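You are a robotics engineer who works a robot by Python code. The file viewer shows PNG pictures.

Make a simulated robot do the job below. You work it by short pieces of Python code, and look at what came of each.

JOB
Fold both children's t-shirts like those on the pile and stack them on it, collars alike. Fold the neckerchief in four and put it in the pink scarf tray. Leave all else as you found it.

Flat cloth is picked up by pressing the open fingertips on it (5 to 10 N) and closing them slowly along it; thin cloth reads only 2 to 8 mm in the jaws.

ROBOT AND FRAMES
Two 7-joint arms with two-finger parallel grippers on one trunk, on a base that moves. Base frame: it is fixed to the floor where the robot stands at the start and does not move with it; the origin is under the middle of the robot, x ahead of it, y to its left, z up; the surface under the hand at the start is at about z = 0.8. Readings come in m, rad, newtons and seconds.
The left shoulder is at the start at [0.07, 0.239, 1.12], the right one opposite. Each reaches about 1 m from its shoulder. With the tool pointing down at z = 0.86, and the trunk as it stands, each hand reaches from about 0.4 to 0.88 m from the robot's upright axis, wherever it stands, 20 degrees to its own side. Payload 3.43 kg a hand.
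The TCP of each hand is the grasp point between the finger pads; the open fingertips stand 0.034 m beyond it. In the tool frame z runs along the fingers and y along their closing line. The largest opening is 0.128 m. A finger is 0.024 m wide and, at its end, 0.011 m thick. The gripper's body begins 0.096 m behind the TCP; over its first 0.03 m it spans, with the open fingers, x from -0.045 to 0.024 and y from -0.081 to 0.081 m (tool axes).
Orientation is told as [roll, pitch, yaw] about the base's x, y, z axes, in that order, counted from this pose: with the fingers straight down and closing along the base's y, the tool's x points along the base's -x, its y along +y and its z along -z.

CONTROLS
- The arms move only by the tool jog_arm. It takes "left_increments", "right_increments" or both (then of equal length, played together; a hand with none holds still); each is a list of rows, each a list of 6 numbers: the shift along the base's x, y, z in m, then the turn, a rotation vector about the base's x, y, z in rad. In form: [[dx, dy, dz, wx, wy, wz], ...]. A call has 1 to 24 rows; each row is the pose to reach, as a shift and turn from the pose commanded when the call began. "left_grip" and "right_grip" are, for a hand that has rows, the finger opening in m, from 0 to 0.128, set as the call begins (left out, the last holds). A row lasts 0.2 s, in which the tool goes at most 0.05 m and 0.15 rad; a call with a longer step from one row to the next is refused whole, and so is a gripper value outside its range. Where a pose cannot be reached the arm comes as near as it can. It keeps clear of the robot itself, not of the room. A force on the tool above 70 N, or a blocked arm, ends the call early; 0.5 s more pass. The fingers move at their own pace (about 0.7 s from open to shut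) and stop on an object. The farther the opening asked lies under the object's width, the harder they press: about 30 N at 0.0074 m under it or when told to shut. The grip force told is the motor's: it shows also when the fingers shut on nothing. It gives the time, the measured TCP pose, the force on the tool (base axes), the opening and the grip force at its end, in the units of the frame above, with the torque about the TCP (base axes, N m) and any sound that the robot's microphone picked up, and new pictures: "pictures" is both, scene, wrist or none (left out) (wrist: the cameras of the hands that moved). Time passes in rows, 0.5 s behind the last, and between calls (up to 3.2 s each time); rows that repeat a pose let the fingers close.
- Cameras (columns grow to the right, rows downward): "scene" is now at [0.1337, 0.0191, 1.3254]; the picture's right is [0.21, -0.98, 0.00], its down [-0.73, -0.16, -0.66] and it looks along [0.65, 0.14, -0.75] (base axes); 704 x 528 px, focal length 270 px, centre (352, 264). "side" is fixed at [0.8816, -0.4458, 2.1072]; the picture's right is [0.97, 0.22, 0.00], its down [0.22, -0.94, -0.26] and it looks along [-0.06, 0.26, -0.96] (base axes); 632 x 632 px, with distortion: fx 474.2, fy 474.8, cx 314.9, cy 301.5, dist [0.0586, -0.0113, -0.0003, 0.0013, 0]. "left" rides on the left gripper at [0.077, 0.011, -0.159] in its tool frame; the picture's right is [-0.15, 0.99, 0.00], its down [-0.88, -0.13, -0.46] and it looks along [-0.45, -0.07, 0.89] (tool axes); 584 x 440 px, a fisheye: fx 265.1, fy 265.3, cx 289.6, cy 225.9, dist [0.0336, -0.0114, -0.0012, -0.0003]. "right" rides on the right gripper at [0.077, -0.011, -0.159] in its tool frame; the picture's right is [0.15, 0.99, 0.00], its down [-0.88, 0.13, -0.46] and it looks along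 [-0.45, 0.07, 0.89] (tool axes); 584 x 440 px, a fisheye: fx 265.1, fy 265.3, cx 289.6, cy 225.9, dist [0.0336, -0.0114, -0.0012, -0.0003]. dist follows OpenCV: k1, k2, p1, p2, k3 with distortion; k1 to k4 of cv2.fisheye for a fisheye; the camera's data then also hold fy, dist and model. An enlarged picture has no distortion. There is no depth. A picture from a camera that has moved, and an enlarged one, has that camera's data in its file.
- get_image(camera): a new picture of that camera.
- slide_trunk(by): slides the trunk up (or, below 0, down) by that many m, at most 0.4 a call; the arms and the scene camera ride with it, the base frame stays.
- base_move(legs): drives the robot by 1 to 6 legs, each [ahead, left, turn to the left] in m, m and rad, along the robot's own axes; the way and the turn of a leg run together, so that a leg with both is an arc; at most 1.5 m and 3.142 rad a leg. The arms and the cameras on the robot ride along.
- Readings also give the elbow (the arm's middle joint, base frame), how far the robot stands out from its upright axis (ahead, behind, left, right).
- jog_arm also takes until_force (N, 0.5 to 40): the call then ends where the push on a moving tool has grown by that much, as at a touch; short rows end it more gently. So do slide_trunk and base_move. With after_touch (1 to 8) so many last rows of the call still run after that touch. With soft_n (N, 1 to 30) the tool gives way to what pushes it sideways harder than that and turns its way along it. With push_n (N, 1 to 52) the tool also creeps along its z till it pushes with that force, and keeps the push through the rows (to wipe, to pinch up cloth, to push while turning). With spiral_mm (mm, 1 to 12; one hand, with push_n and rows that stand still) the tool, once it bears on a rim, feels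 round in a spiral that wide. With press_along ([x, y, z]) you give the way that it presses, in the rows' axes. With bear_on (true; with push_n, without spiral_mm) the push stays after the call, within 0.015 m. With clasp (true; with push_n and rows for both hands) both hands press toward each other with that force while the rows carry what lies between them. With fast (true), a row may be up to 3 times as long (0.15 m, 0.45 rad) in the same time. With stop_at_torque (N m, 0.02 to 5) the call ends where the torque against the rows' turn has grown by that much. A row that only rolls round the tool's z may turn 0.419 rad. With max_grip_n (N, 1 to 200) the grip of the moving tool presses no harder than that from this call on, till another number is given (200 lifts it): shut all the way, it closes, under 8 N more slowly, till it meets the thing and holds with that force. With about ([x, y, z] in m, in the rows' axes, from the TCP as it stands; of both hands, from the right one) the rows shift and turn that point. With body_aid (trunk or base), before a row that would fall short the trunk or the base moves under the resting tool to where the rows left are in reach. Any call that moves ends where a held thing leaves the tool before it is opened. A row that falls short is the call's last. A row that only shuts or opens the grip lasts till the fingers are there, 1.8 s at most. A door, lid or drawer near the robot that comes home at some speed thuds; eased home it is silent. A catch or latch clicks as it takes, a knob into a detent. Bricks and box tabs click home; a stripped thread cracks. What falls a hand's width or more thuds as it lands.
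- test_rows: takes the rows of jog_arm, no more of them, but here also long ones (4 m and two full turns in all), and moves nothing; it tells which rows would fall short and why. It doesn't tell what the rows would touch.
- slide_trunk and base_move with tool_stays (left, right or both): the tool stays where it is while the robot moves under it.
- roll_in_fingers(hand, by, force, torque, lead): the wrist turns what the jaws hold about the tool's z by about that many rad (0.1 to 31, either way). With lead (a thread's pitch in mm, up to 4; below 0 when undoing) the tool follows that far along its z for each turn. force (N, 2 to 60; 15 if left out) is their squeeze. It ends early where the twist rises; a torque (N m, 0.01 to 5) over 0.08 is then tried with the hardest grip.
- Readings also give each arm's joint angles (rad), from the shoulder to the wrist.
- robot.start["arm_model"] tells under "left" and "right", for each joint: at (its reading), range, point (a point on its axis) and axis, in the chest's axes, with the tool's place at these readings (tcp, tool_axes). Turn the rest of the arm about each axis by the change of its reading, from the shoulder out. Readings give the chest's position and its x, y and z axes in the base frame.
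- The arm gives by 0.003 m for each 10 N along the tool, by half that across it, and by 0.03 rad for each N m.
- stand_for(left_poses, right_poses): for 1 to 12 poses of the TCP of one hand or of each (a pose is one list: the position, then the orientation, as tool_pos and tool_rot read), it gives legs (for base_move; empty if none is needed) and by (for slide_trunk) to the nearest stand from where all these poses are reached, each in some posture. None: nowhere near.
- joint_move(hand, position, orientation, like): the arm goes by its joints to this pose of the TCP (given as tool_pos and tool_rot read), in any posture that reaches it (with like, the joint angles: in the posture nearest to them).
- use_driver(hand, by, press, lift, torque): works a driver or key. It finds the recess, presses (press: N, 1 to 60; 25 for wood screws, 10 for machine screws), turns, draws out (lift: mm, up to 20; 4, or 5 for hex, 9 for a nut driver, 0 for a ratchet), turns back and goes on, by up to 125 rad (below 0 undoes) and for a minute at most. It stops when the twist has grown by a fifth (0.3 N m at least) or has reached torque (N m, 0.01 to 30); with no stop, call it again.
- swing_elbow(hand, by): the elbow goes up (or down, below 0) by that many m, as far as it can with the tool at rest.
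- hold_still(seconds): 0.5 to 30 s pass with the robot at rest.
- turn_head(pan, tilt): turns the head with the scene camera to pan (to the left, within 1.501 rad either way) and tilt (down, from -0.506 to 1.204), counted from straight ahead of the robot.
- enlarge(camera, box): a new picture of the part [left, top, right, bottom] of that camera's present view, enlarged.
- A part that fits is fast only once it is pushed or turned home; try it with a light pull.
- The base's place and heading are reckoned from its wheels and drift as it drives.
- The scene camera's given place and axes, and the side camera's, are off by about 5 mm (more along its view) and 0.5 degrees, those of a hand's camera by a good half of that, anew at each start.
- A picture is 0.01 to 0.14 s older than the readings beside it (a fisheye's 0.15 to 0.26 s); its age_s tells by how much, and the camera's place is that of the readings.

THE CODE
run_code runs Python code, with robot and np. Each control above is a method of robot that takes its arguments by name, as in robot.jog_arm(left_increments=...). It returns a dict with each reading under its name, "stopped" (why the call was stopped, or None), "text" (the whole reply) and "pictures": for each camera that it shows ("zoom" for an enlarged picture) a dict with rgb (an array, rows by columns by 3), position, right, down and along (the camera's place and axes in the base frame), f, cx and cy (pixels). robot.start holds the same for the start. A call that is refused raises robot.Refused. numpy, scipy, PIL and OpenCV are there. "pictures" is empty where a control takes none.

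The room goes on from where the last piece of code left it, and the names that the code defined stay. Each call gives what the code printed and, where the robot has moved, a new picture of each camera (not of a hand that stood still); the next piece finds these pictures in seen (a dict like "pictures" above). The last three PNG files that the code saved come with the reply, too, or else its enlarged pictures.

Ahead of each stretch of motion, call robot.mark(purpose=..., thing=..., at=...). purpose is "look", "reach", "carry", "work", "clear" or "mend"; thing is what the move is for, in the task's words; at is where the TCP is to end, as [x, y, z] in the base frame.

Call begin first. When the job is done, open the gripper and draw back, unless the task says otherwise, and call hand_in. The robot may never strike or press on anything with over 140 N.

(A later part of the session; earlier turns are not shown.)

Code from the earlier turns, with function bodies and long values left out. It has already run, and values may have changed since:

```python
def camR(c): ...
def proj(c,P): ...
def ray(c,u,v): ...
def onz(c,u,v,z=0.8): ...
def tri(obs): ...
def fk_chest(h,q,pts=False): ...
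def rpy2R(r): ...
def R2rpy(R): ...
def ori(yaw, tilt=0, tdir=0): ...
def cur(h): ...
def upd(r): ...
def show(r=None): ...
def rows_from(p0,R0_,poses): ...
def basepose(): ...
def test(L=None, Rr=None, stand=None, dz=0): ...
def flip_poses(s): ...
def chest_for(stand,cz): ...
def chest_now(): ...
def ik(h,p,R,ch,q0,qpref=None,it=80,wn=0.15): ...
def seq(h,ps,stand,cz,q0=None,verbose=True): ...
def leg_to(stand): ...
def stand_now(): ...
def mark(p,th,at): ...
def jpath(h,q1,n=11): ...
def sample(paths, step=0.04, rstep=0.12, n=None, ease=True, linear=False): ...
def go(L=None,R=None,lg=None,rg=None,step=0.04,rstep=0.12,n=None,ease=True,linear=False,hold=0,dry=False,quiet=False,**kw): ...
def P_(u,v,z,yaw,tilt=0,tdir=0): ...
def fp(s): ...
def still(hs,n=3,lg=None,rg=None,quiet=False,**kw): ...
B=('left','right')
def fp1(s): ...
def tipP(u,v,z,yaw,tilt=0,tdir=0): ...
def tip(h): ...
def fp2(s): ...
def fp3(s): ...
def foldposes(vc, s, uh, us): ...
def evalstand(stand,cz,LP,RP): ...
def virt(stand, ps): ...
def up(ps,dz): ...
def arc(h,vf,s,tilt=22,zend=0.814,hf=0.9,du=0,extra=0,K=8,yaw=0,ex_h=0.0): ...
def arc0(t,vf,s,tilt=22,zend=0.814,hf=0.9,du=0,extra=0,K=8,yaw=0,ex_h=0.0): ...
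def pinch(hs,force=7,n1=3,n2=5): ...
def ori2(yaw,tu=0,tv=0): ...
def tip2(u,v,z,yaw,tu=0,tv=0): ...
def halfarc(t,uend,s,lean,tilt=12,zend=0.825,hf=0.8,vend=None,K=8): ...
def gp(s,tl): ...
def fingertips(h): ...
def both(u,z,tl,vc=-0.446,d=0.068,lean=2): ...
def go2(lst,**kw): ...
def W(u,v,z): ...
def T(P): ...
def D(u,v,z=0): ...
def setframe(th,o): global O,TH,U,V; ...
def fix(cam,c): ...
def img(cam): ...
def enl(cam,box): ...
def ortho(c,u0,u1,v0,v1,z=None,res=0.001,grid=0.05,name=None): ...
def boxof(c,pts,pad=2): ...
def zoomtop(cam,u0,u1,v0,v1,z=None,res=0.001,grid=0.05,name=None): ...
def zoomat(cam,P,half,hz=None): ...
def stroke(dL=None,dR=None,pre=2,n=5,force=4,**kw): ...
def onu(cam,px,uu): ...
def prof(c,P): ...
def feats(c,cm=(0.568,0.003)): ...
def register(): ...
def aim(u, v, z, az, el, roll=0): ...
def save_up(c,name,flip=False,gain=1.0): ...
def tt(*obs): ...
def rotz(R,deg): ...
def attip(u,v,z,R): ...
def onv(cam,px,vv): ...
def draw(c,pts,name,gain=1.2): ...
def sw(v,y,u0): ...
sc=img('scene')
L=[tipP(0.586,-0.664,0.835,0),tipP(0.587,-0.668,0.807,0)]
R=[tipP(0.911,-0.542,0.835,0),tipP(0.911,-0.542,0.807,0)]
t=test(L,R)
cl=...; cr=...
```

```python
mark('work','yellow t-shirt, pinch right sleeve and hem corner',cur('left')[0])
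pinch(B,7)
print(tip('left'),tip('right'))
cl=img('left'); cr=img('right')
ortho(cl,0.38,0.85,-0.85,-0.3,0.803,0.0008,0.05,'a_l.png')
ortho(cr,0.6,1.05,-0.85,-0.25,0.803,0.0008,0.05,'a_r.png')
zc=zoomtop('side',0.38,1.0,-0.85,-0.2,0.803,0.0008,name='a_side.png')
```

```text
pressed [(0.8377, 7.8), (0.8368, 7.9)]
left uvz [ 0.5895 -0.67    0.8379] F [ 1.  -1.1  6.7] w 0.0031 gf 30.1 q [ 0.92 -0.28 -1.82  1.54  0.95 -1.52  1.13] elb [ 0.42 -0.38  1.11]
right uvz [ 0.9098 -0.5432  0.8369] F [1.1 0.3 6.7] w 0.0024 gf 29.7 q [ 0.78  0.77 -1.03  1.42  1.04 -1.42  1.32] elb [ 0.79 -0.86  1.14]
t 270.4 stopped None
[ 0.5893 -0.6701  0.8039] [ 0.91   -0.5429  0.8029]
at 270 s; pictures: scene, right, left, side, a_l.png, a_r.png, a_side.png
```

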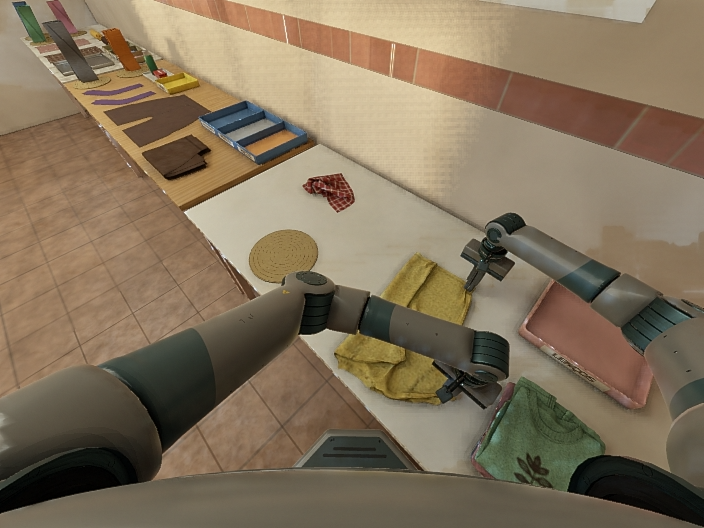

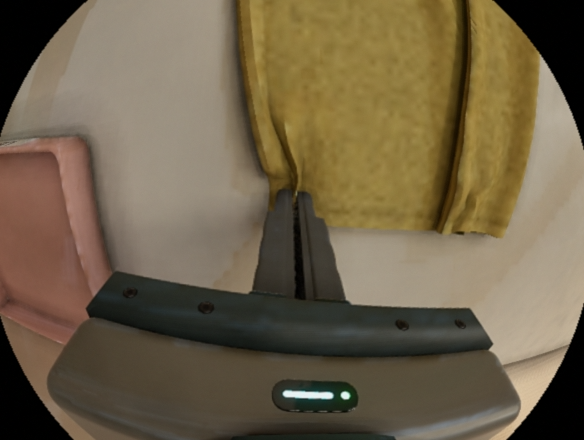

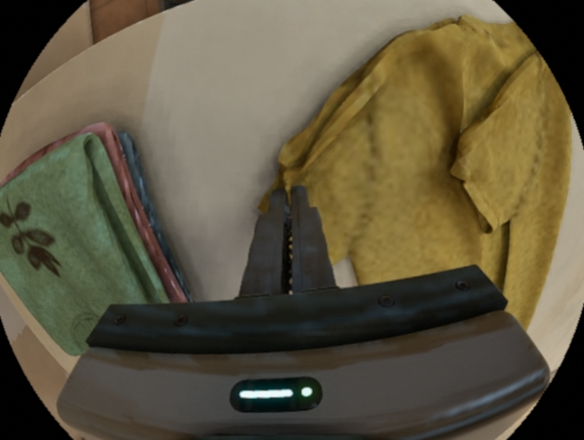

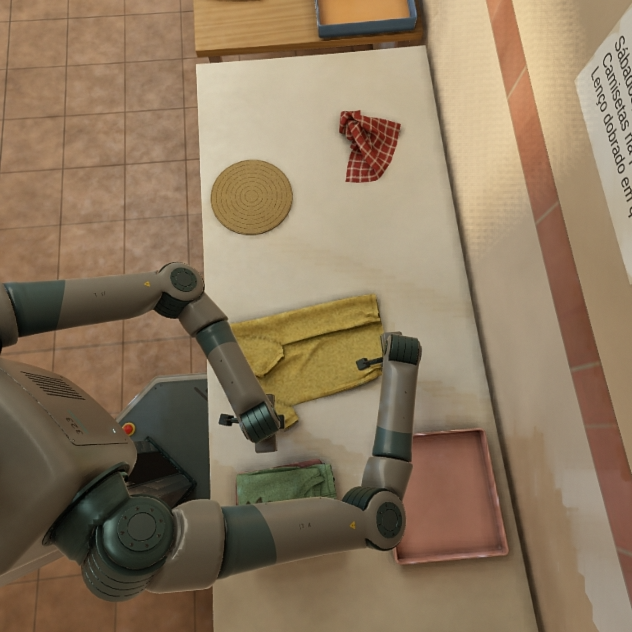

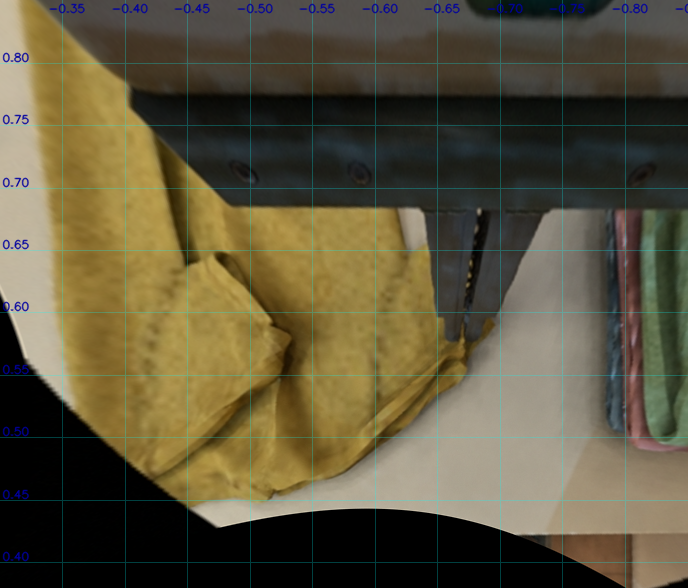

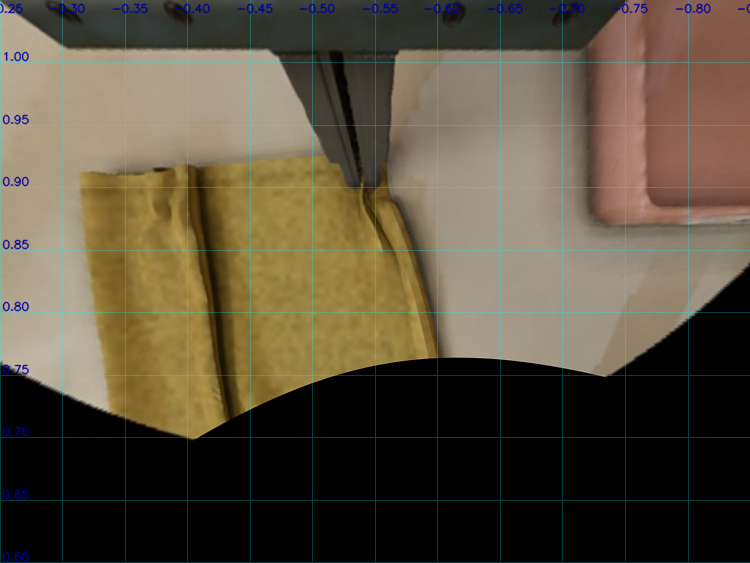

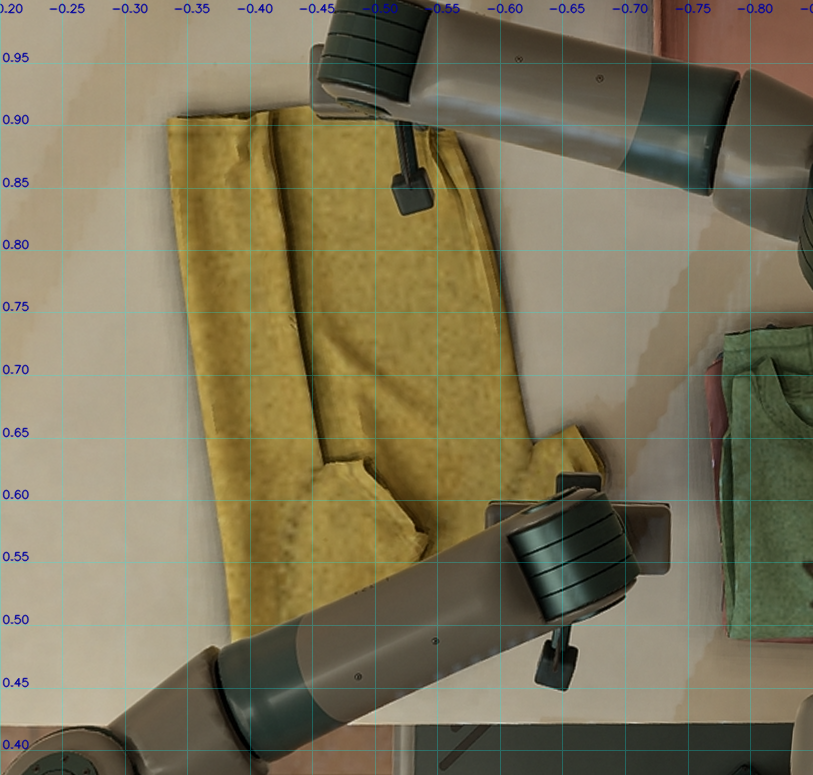

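```python
tl,tr=tip('left'),tip('right')
L=[tipP(tl[0]-0.002,tl[1]-0.004,0.813,0),tipP(tl[0]-0.008,tl[1]-0.024,0.818,0)]
R=[tipP(tr[0],tr[1]-0.008,0.813,0),tipP(tr[0]-0.002,tr[1]-0.058,0.818,0)]
t=test(L,R); print(t)
if 'every row is in reach' in t:
    mark('work','yellow t-shirt, draw right side flat',L[-1][0])
    go(L,R,step=0.012)
    print(tip('left'),tip('right'))
    cl=img('left'); cr=img('right')
    ortho(cl,0.38,0.85,-0.85,-0.3,0.803,0.0008,0.05,'a_l.png')
    ortho(cr,0.6,1.05,-0.85,-0.25,0.803,0.0008,0.05,'a_r.png')
    zc=zoomtop('side',0.38,1.0,-0.85,-0.2,0.803,0.0008,name='a_side.png')
```

```text
every row is in reach
left uvz [ 0.5803 -0.6919  0.8473] F [0.4 1.1 0.1] w 0.003 gf 29.7 q [ 0.9  -0.32 -1.82  1.56  0.94 -1.56  1.19] elb [ 0.42 -0.39  1.11]
right uvz [ 0.9071 -0.6     0.8491] F [-0.5  0.7  0.4] w 0.0024 gf 29.6 q [ 0.72  0.9  -1.    1.55  1.08 -1.42  1.32] elb [ 0.8  -0.91  1.16]
t 272.4 stopped None
[ 0.5803 -0.6919  0.8133] [ 0.9068 -0.6001  0.8151]
at 272 s; pictures: scene, right, left, side, a_l.png, a_r.png, a_side.png
```

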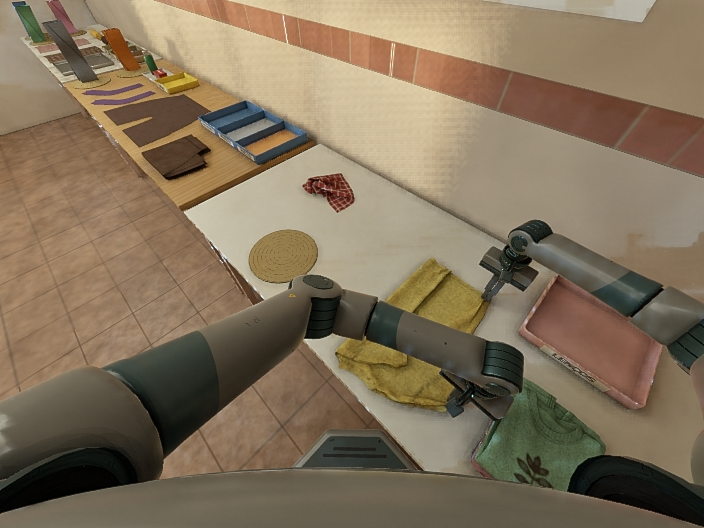

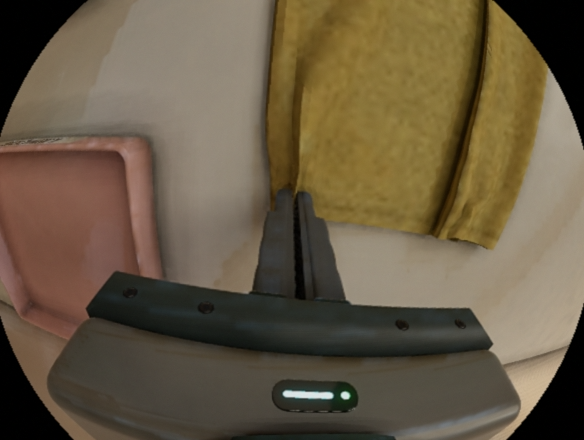

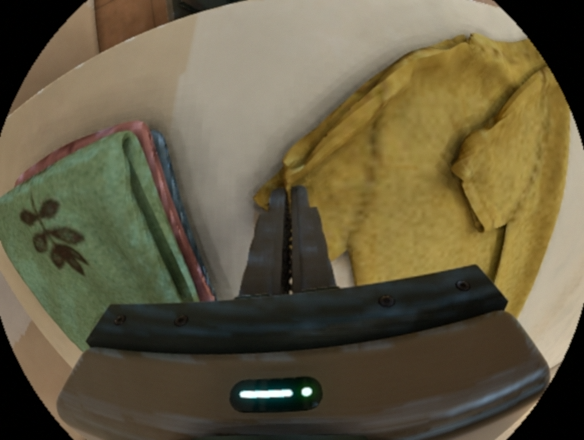

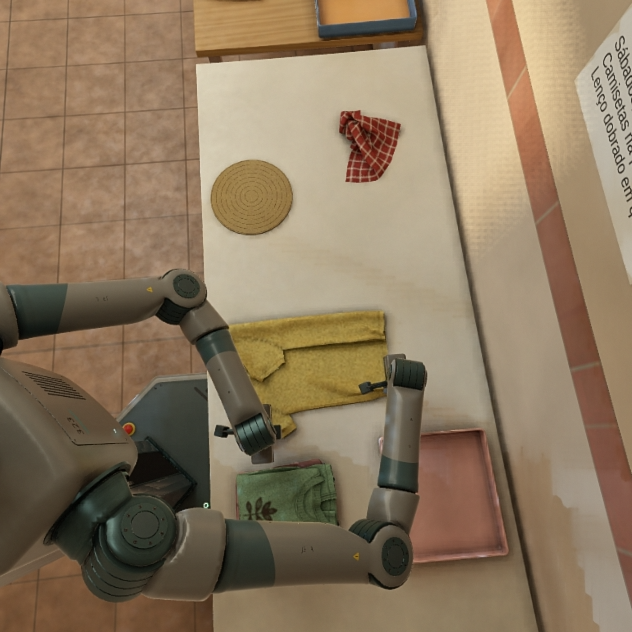

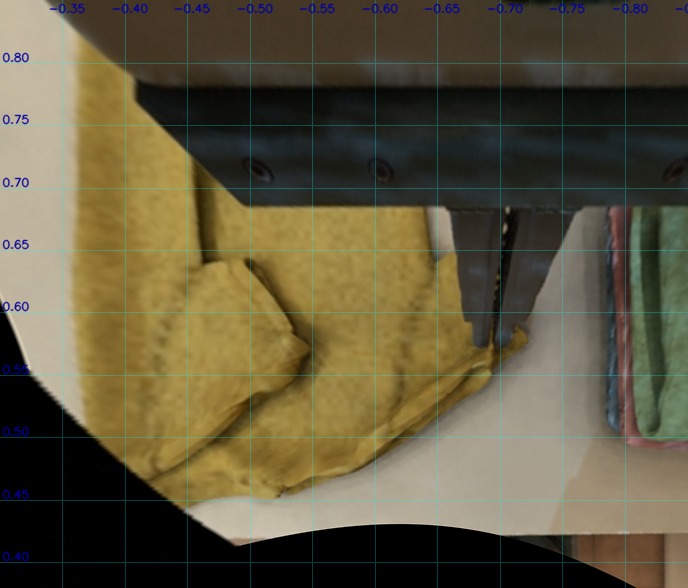

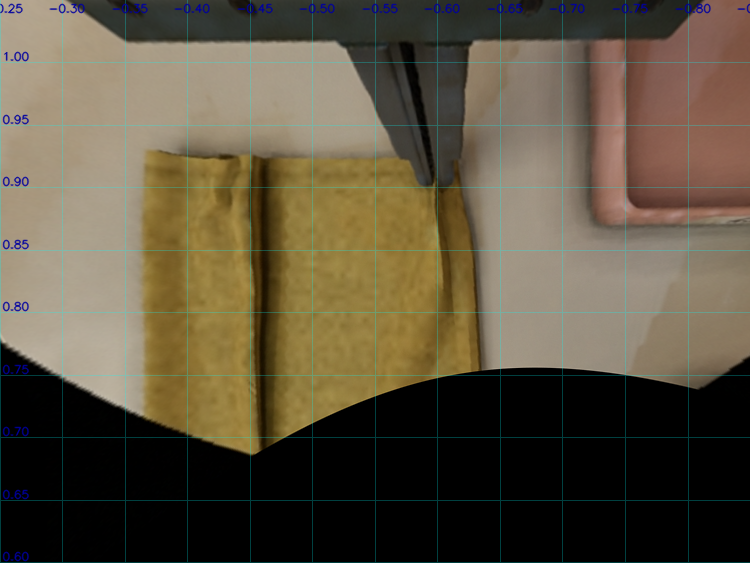

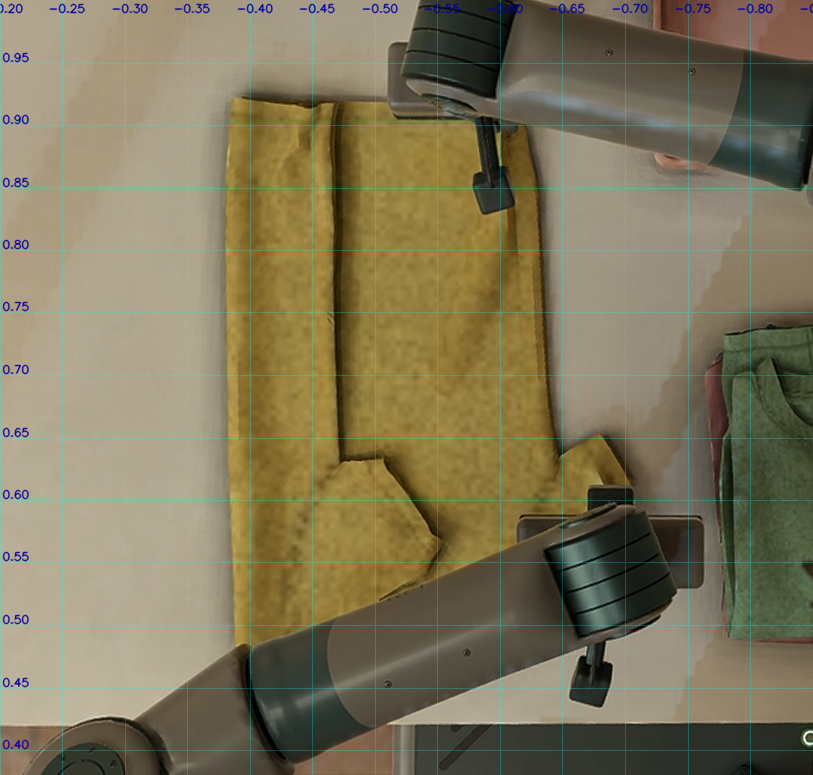

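```python
vf=-0.563
L=arc('left',vf,-1,tilt=22,zend=0.821,hf=0.85,du=0.0)
R=arc('right',vf,-1,tilt=22,zend=0.816,hf=0.9,extra=0.004,ex_h=0.012)
t=test(L,R); print(t); print(T(L[-1][0]),T(R[-1][0]))
if 'every row is in reach' in t:
    mark('work','yellow t-shirt, fold right side in',L[-1][0])
    go(L,R,step=0.028)
    print(tip('left'),tip('right'))
    cl=img('left'); cr=img('right')
    ortho(cl,0.38,0.85,-0.75,-0.25,0.806,0.0008,0.05,'a_l.png')
    ortho(cr,0.6,1.05,-0.75,-0.25,0.806,0.0008,0.05,'a_r.png')
    zc=zoomtop('side',0.38,1.0,-0.8,-0.2,0.806,0.0008,name='a_side.png')
```

```text
every row is in reach
[ 0.5803 -0.4214  0.8525] [ 0.9068 -0.5092  0.8475]
left uvz [ 0.5808 -0.4209  0.8545] F [-0.4  0.3 -0.6] w 0.003 gf 29.5 q [ 0.95  0.28 -1.48  1.61  1.29 -1.31  0.49] elb [ 0.28 -0.19  1.12]
right uvz [ 0.9071 -0.5129  0.8465] F [0.6 0.7 0.1] w 0.0024 gf 29.9 q [ 0.96  0.51 -1.17  1.09  0.96 -1.76  1.3 ] elb [ 0.79 -0.74  1.14]
t 276.0 stopped None
[ 0.5809 -0.4332  0.8228] [ 0.9073 -0.5258  0.8151]
at 276 s; pictures: scene, right, left, side, a_l.png, a_r.png, a_side.png
```

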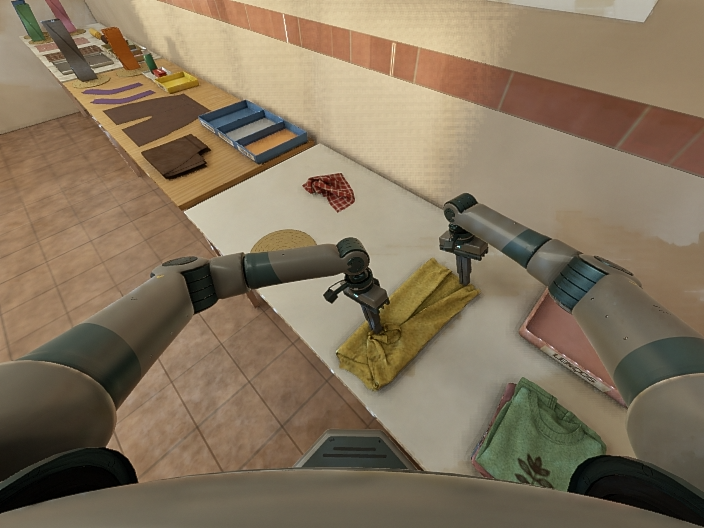

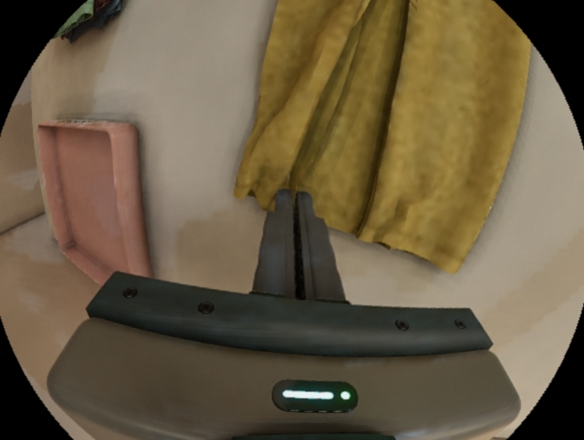

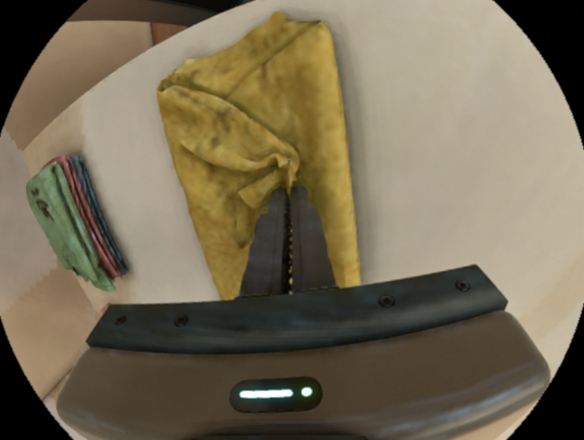

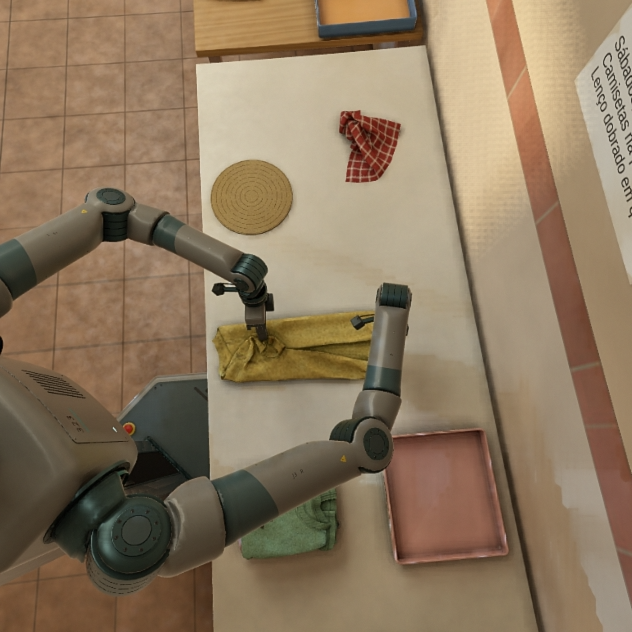

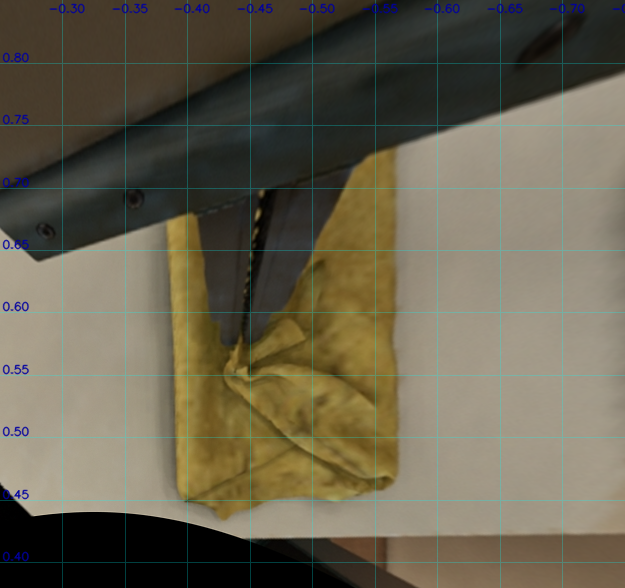

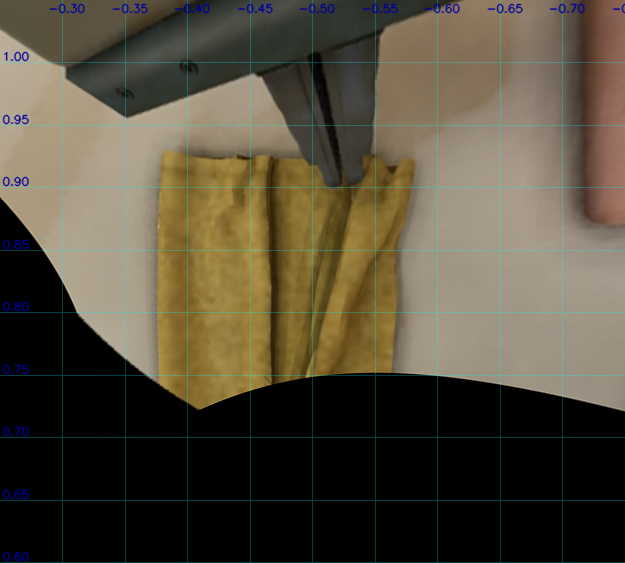

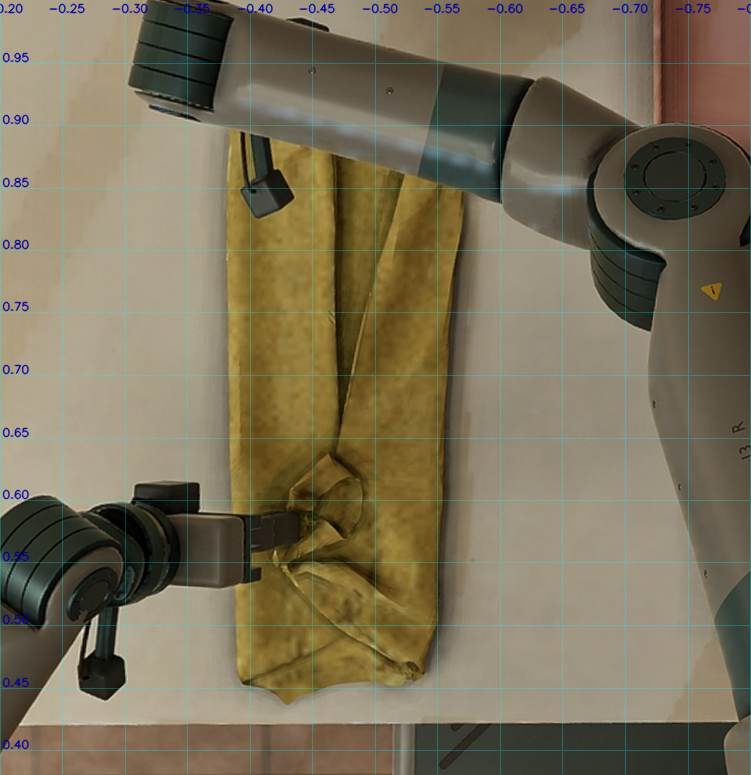

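```python
L=[tipP(0.581,-0.475,0.882,0,16,-90),tipP(0.581,-0.535,0.900,0,10,-90),tipP(0.581,-0.492,0.870,0,16,-90),tipP(0.581,-0.466,0.823,0,22,-90)]
R=[tipP(0.907,-0.526,0.832,0,22,-90),tipP(0.907,-0.522,0.845,0,22,-90),tipP(0.907,-0.511,0.835,0,22,-90),tipP(0.907,-0.505,0.816,0,22,-90)]
t=test(L,R); print(t)
if 'every row is in reach' in t:
    mark('work','yellow t-shirt, set the width of the right fold',L[-1][0])
    go(L,R,step=0.028)
    print(tip('left'),tip('right'))
    cl=img('left'); cr=img('right')
    ortho(cl,0.38,0.85,-0.75,-0.25,0.812,0.0008,0.05,'a_l.png')
    ortho(cr,0.6,1.05,-0.75,-0.25,0.81,0.0008,0.05,'a_r.png')
    zc=zoomtop('side',0.38,1.0,-0.8,-0.2,0.81,0.0008,name='a_side.png')
```

```text
every row is in reach
left uvz [ 0.5809 -0.4577  0.8524] F [-0.6 -0.2  0. ] w 0.003 gf 29.9 q [ 0.93  0.24 -1.5   1.62  1.27 -1.3   0.55] elb [ 0.28 -0.2   1.11]
right uvz [ 0.9084 -0.4924  0.8496] F [ 0.9 -0.1 -0.6] w 0.0024 gf 29.3 q [ 0.98  0.47 -1.19  1.03  0.97 -1.74  1.29] elb [ 0.78 -0.71  1.15]
t 278.8 stopped None
[ 0.581  -0.4707  0.821 ] [ 0.9084 -0.505   0.818 ]
at 279 s; pictures: scene, right, left, side, a_l.png, a_r.png, a_side.png
```

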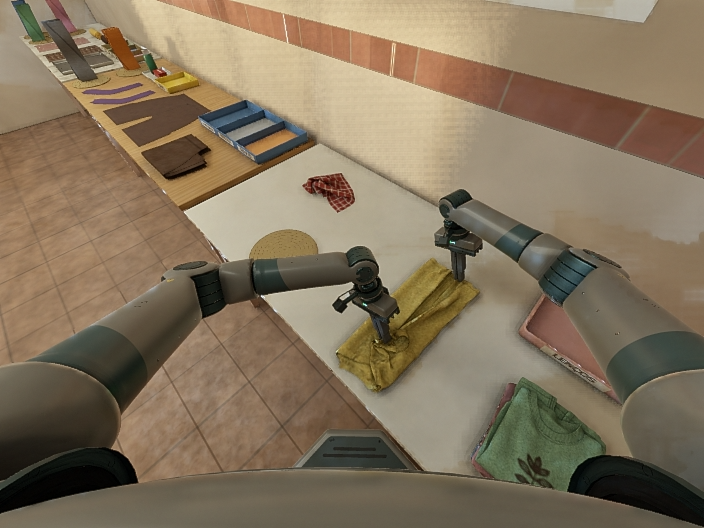

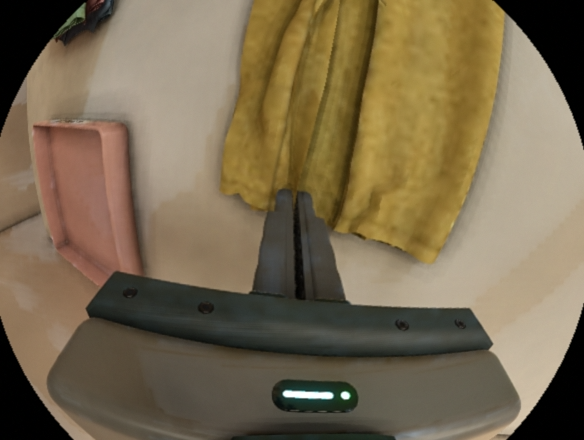

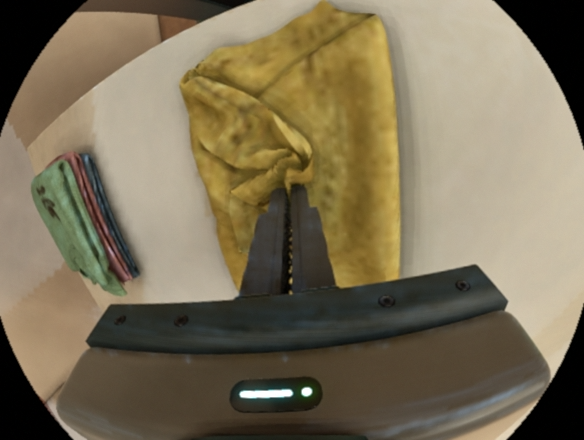

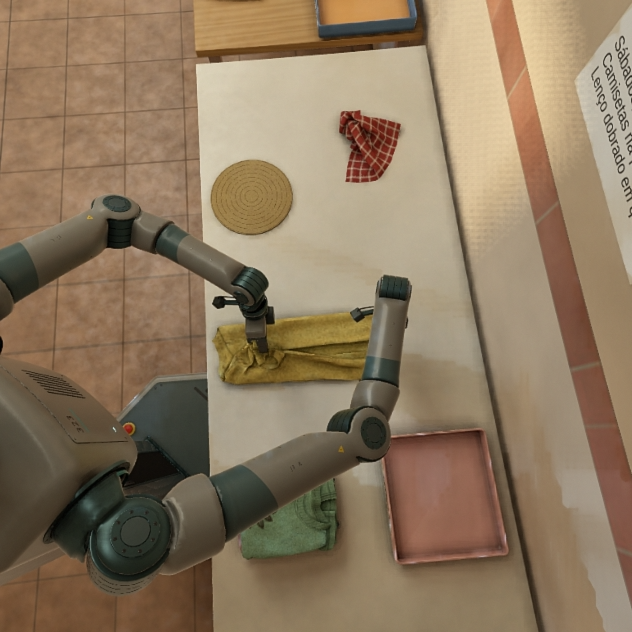

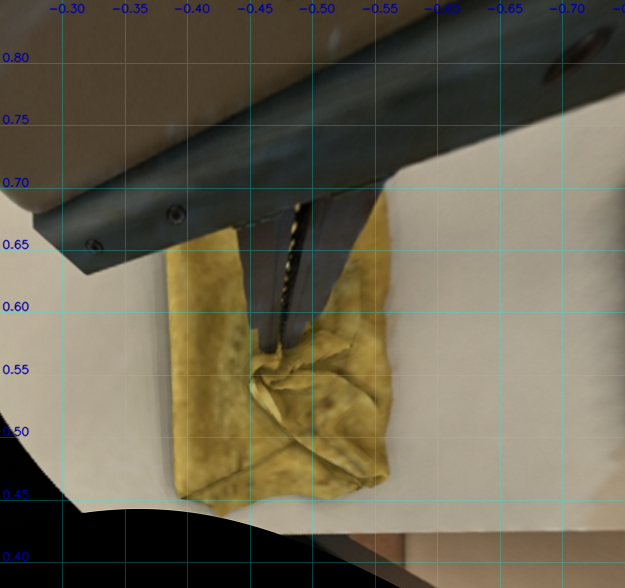

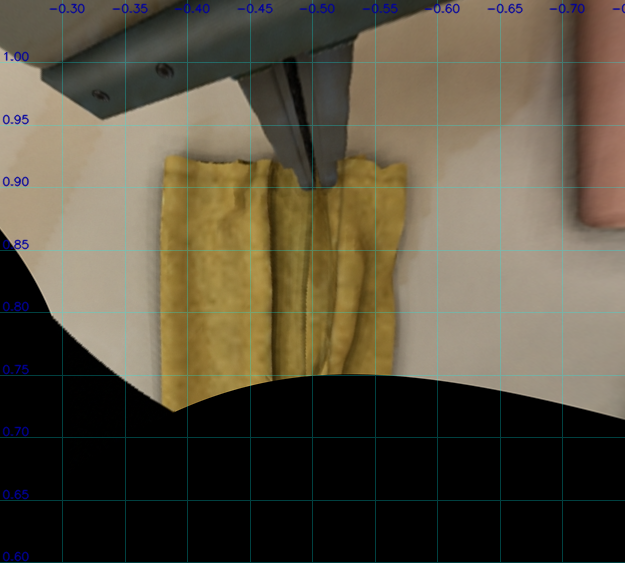

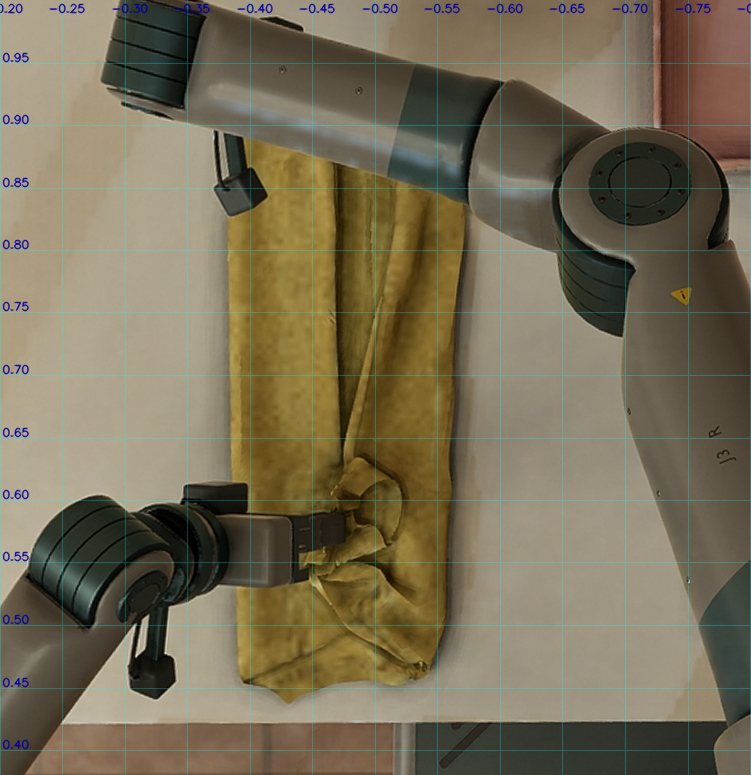

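```python
z1=zoomat('scene',W(0.57,-0.49,0.82),0.13); save_up(z1,'a_1.png')
z2=zoomat('side',W(0.57,-0.49,0.82),0.13); save_up(z2,'a_2.png')
z3=zoomat('scene',W(0.87,-0.51,0.81),0.11); save_up(z3,'a_3.png')
```

```text
at 279 s; pictures: a_1.png, a_2.png, a_3.png
```

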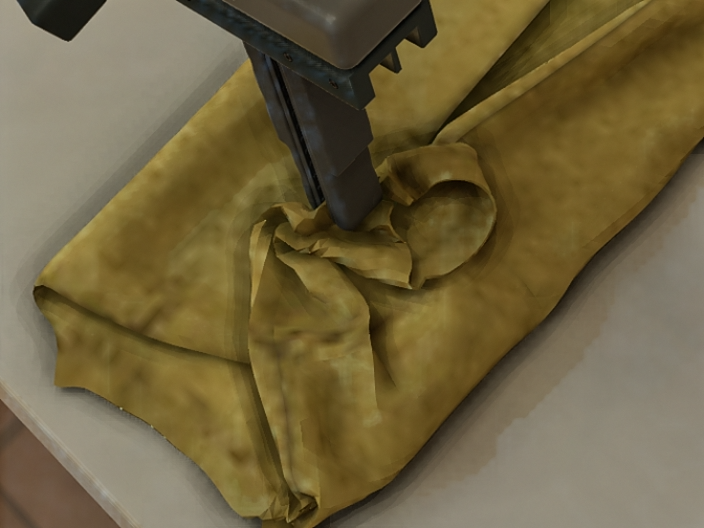

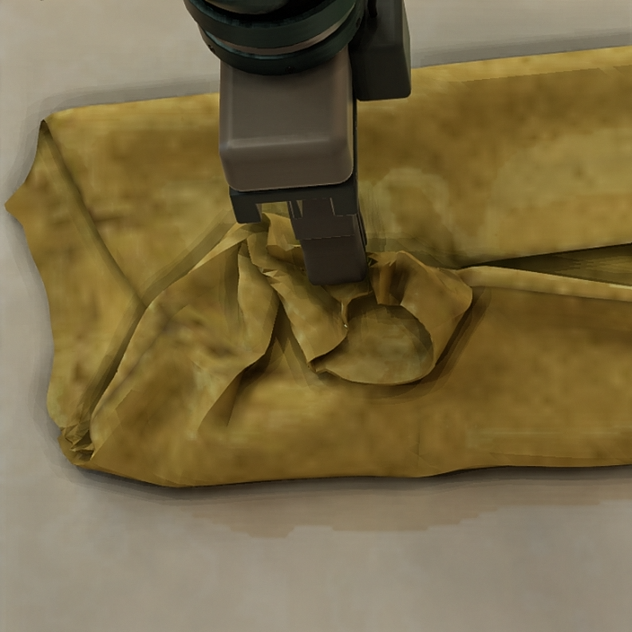

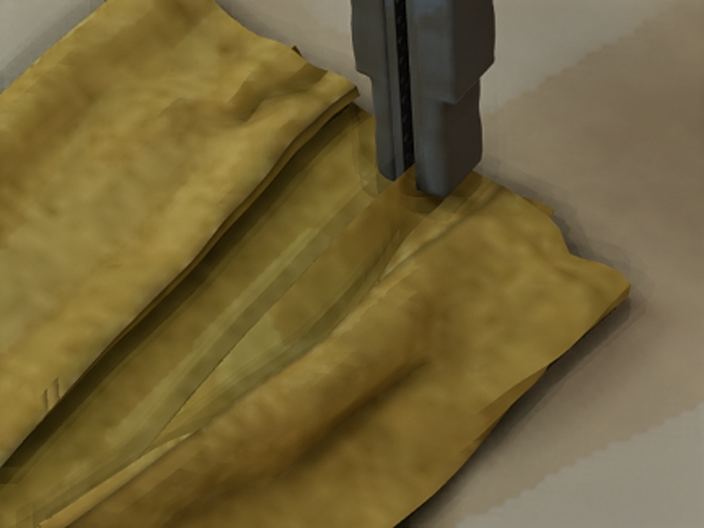

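```python
tl,tr=tip('left'),tip('right')
mark('clear','yellow t-shirt, let go of the right flap',W(0.58,-0.52,0.885))
still(B,2,lg=0.04,rg=0.04,quiet=True)
L=[tipP(0.581,-0.462,0.826,0,20,-90),tipP(0.582,-0.455,0.845,0,14,-90),tipP(0.585,-0.47,0.868,0,6,-90),tipP(0.588,-0.51,0.868,0,0,-90)]
R=[tipP(0.908,-0.497,0.814,0,22,-90),tipP(0.908,-0.480,0.815,0,22,-90),tipP(0.908,-0.468,0.835,0,14,-90),tipP(0.905,-0.47,0.875,0,4,-90)]
t=test(L,R); print(t)
if 'every row is in reach' in t:
    go(L,R,step=0.02)
    z1=zoomat('scene',W(0.57,-0.49,0.82),0.13); save_up(z1,'a_1.png')
    cl=img('left'); cr=img('right')
    ortho(cl,0.38,0.85,-0.75,-0.25,0.815,0.0008,0.05,'a_l.png')
    ortho(cr,0.6,1.05,-0.75,-0.25,0.81,0.0008,0.05,'a_r.png')
```

```text
every row is in reach
left uvz [ 0.5898 -0.5086  0.9042] F [ 0.1  0.  -0.1] w 0.0396 gf 0.0 q [ 1.05  0.02 -1.63  1.76  1.04 -1.61  0.97] elb [ 0.37 -0.25  1.15]
right uvz [ 0.9062 -0.4651  0.911 ] F [-0.9  0.   0.9] w 0.0402 gf 0.0 q [ 0.95  0.61 -1.03  1.34  1.03 -1.65  1.36] elb [ 0.8  -0.77  1.16]
t 281.8 stopped None
at 282 s; pictures: scene, right, left, side, a_1.png, a_l.png, a_r.png
```

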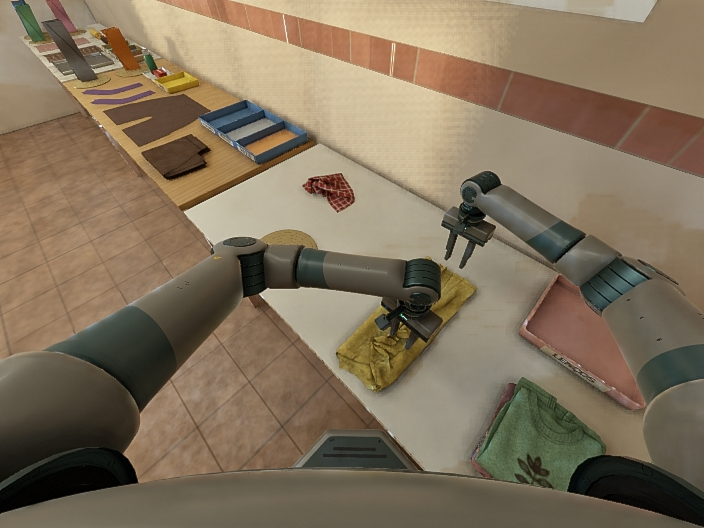

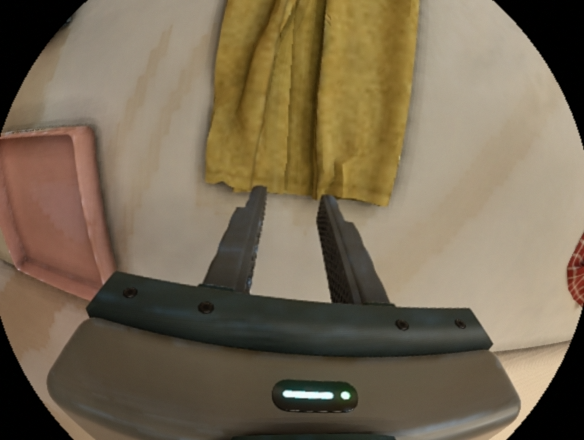

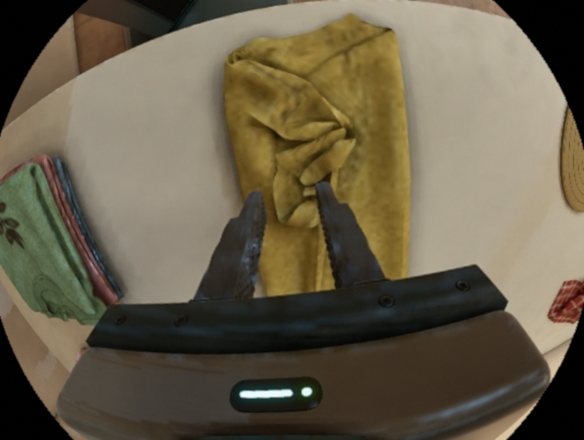

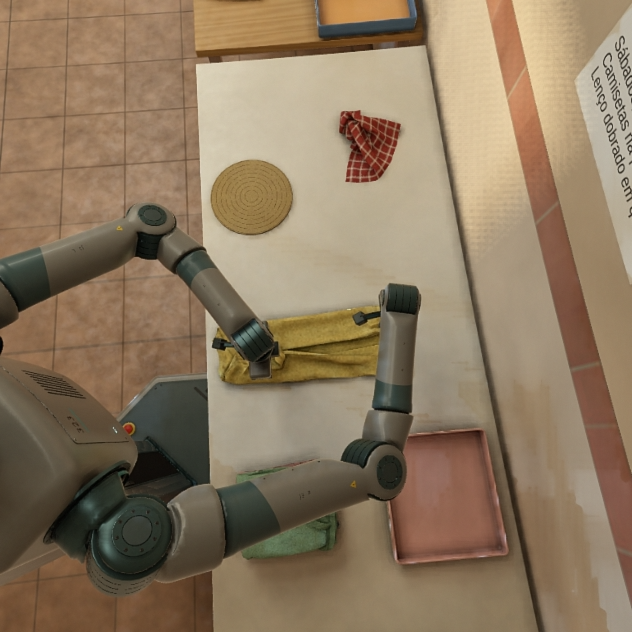

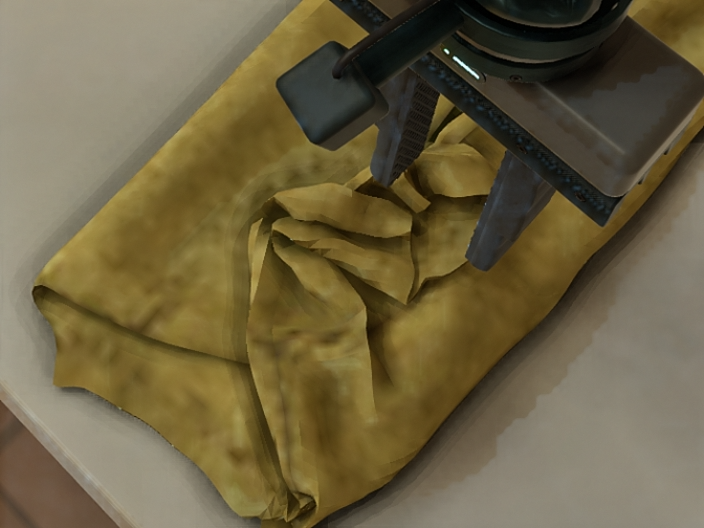

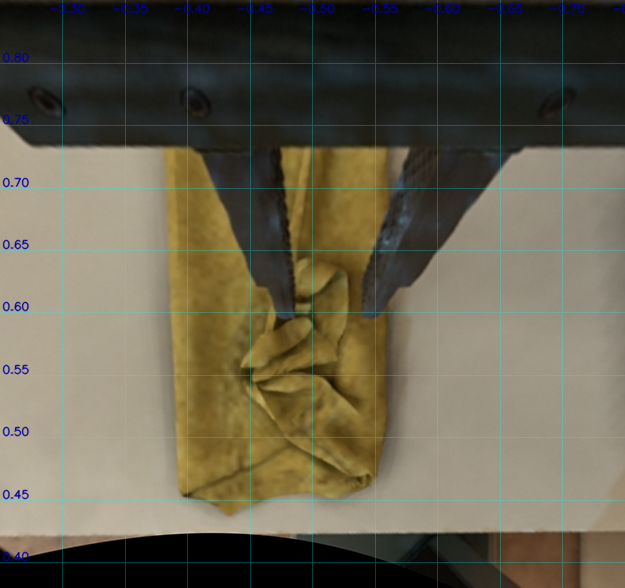

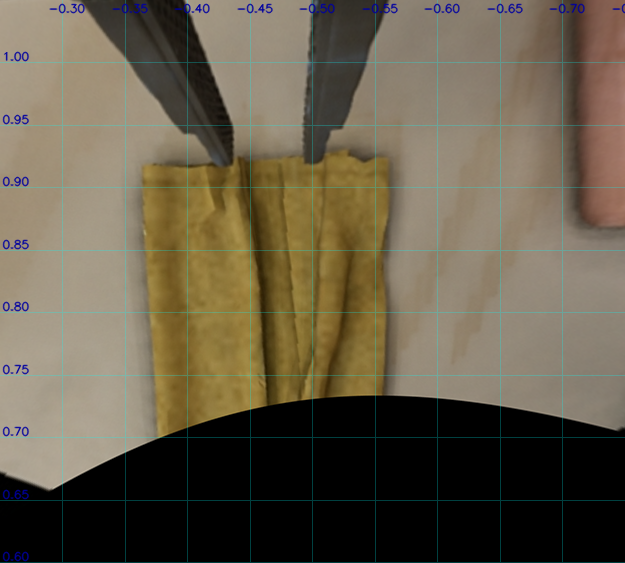

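```python
zl=zoomat('left',W(0.57,-0.49,0.82),0.09); save_up(zl,'a_1.png')
zs=zoomat('scene',W(0.57,-0.49,0.82),0.09); save_up(zs,'a_2.png')
```

```text
at 282 s; pictures: a_1.png, a_2.png
```

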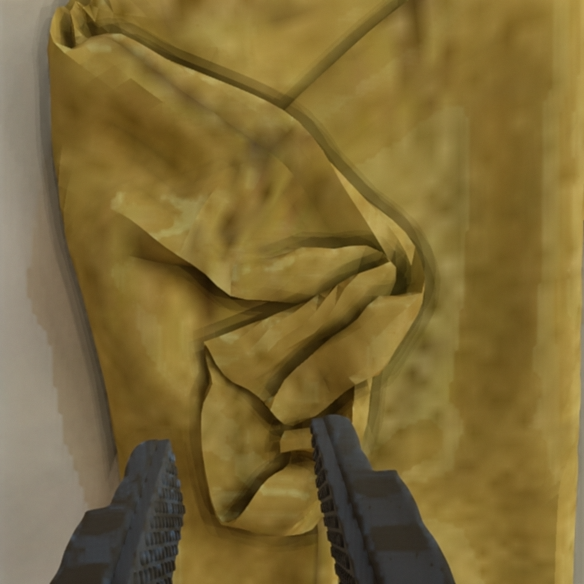

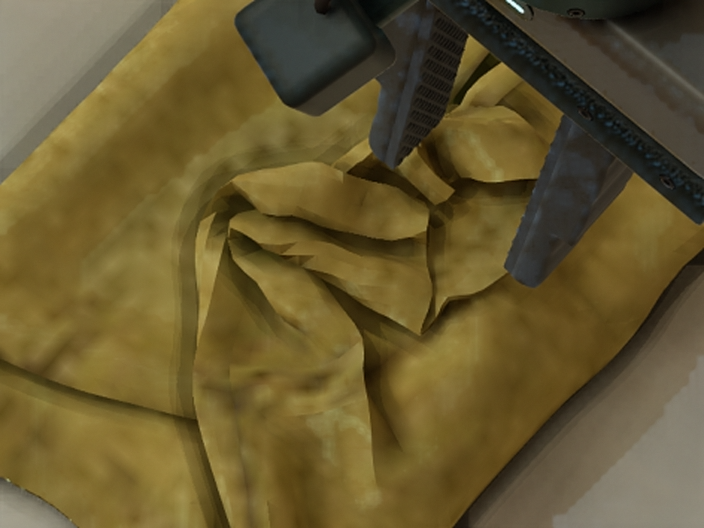

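```python
for a,b in [((205,343),(422,332)),((272,412),(428,232)),((421,293),(233,182)),((390,262),(229,224)),((230,295),(362,345)),((287,108),(196,420)),((281,450),(447,203))]:
    print(a,tt((zl,*a),(zs,*b)))
print(T(zl['position']),T(zs['position']))
```

```text
(205, 343) (array([ 0.5618, -0.5187,  0.8233]), array([0.0004, 0.0004]))
(272, 412) (array([ 0.5928, -0.4987,  0.8109]), array([0.0003, 0.0003]))
(421, 293) (array([ 0.5545, -0.4469,  0.8303]), array([0.001, 0.001]))
(390, 262) (array([ 0.5439, -0.4555,  0.8293]), array([0.0003, 0.0003]))
(230, 295) (array([ 0.5479, -0.5077,  0.8182]), array([0., 0.]))
(287, 108) (array([ 0.4967, -0.4837,  0.8119]), array([0.0022, 0.0022]))
(281, 450) (array([ 0.6067, -0.4969,  0.8103]), array([0.0022, 0.0022]))
[ 0.5141 -0.4977  1.0633] [ 0.3047 -0.6095  1.5603]
at 282 s; pictures: none, as the robot has not moved
```

```python
L=[tipP(0.572,-0.517,0.845,0),tipP(0.568,-0.519,0.813,0)]
t=test(L,None); print(t)
mark('reach','yellow t-shirt, right cuff corner',L[-1][0])
go(L,None,lg=0.034,step=0.02)
print(tip('left'))
still(('left',),1,lg=0.0,max_grip_n=25)
zl=zoomat('left',W(0.57,-0.49,0.82),0.09); save_up(zl,'a_1.png')
zs=zoomat('scene',W(0.57,-0.49,0.82),0.09); save_up(zs,'a_2.png')
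```

```text
every row is in reach
left uvz [ 0.5687 -0.5185  0.8479] F [-0.6  0.3 -0.2] w 0.0336 gf 0.0 q [ 0.98  0.03 -1.71  1.74  0.95 -1.54  0.98] elb [ 0.35 -0.26  1.12]
right uvz [ 0.9057 -0.4676  0.91  ] F [ 1.2  0.4 -0.2] w 0.0402 gf 0.0 q [ 0.95  0.62 -1.03  1.34  1.04 -1.65  1.36] elb [ 0.8  -0.78  1.16]
t 283.2 stopped None
[ 0.5686 -0.5183  0.8139]
left uvz [ 0.5683 -0.5184  0.848 ] F [0.6 0.  0.8] w 0.0043 gf 27.7 q [ 0.98  0.03 -1.71  1.74  0.95 -1.54  0.98] elb [ 0.36 -0.26  1.12]
right uvz [ 0.9057 -0.4676  0.9099] F [ 0.8  0.  -0.3] w 0.0402 gf 0.0 q [ 0.95  0.62 -1.03  1.34  1.04 -1.65  1.36] elb [ 0.8  -0.78  1.16]
t 284.4 stopped None
at 284 s; pictures: scene, left, side, a_1.png, a_2.png
```

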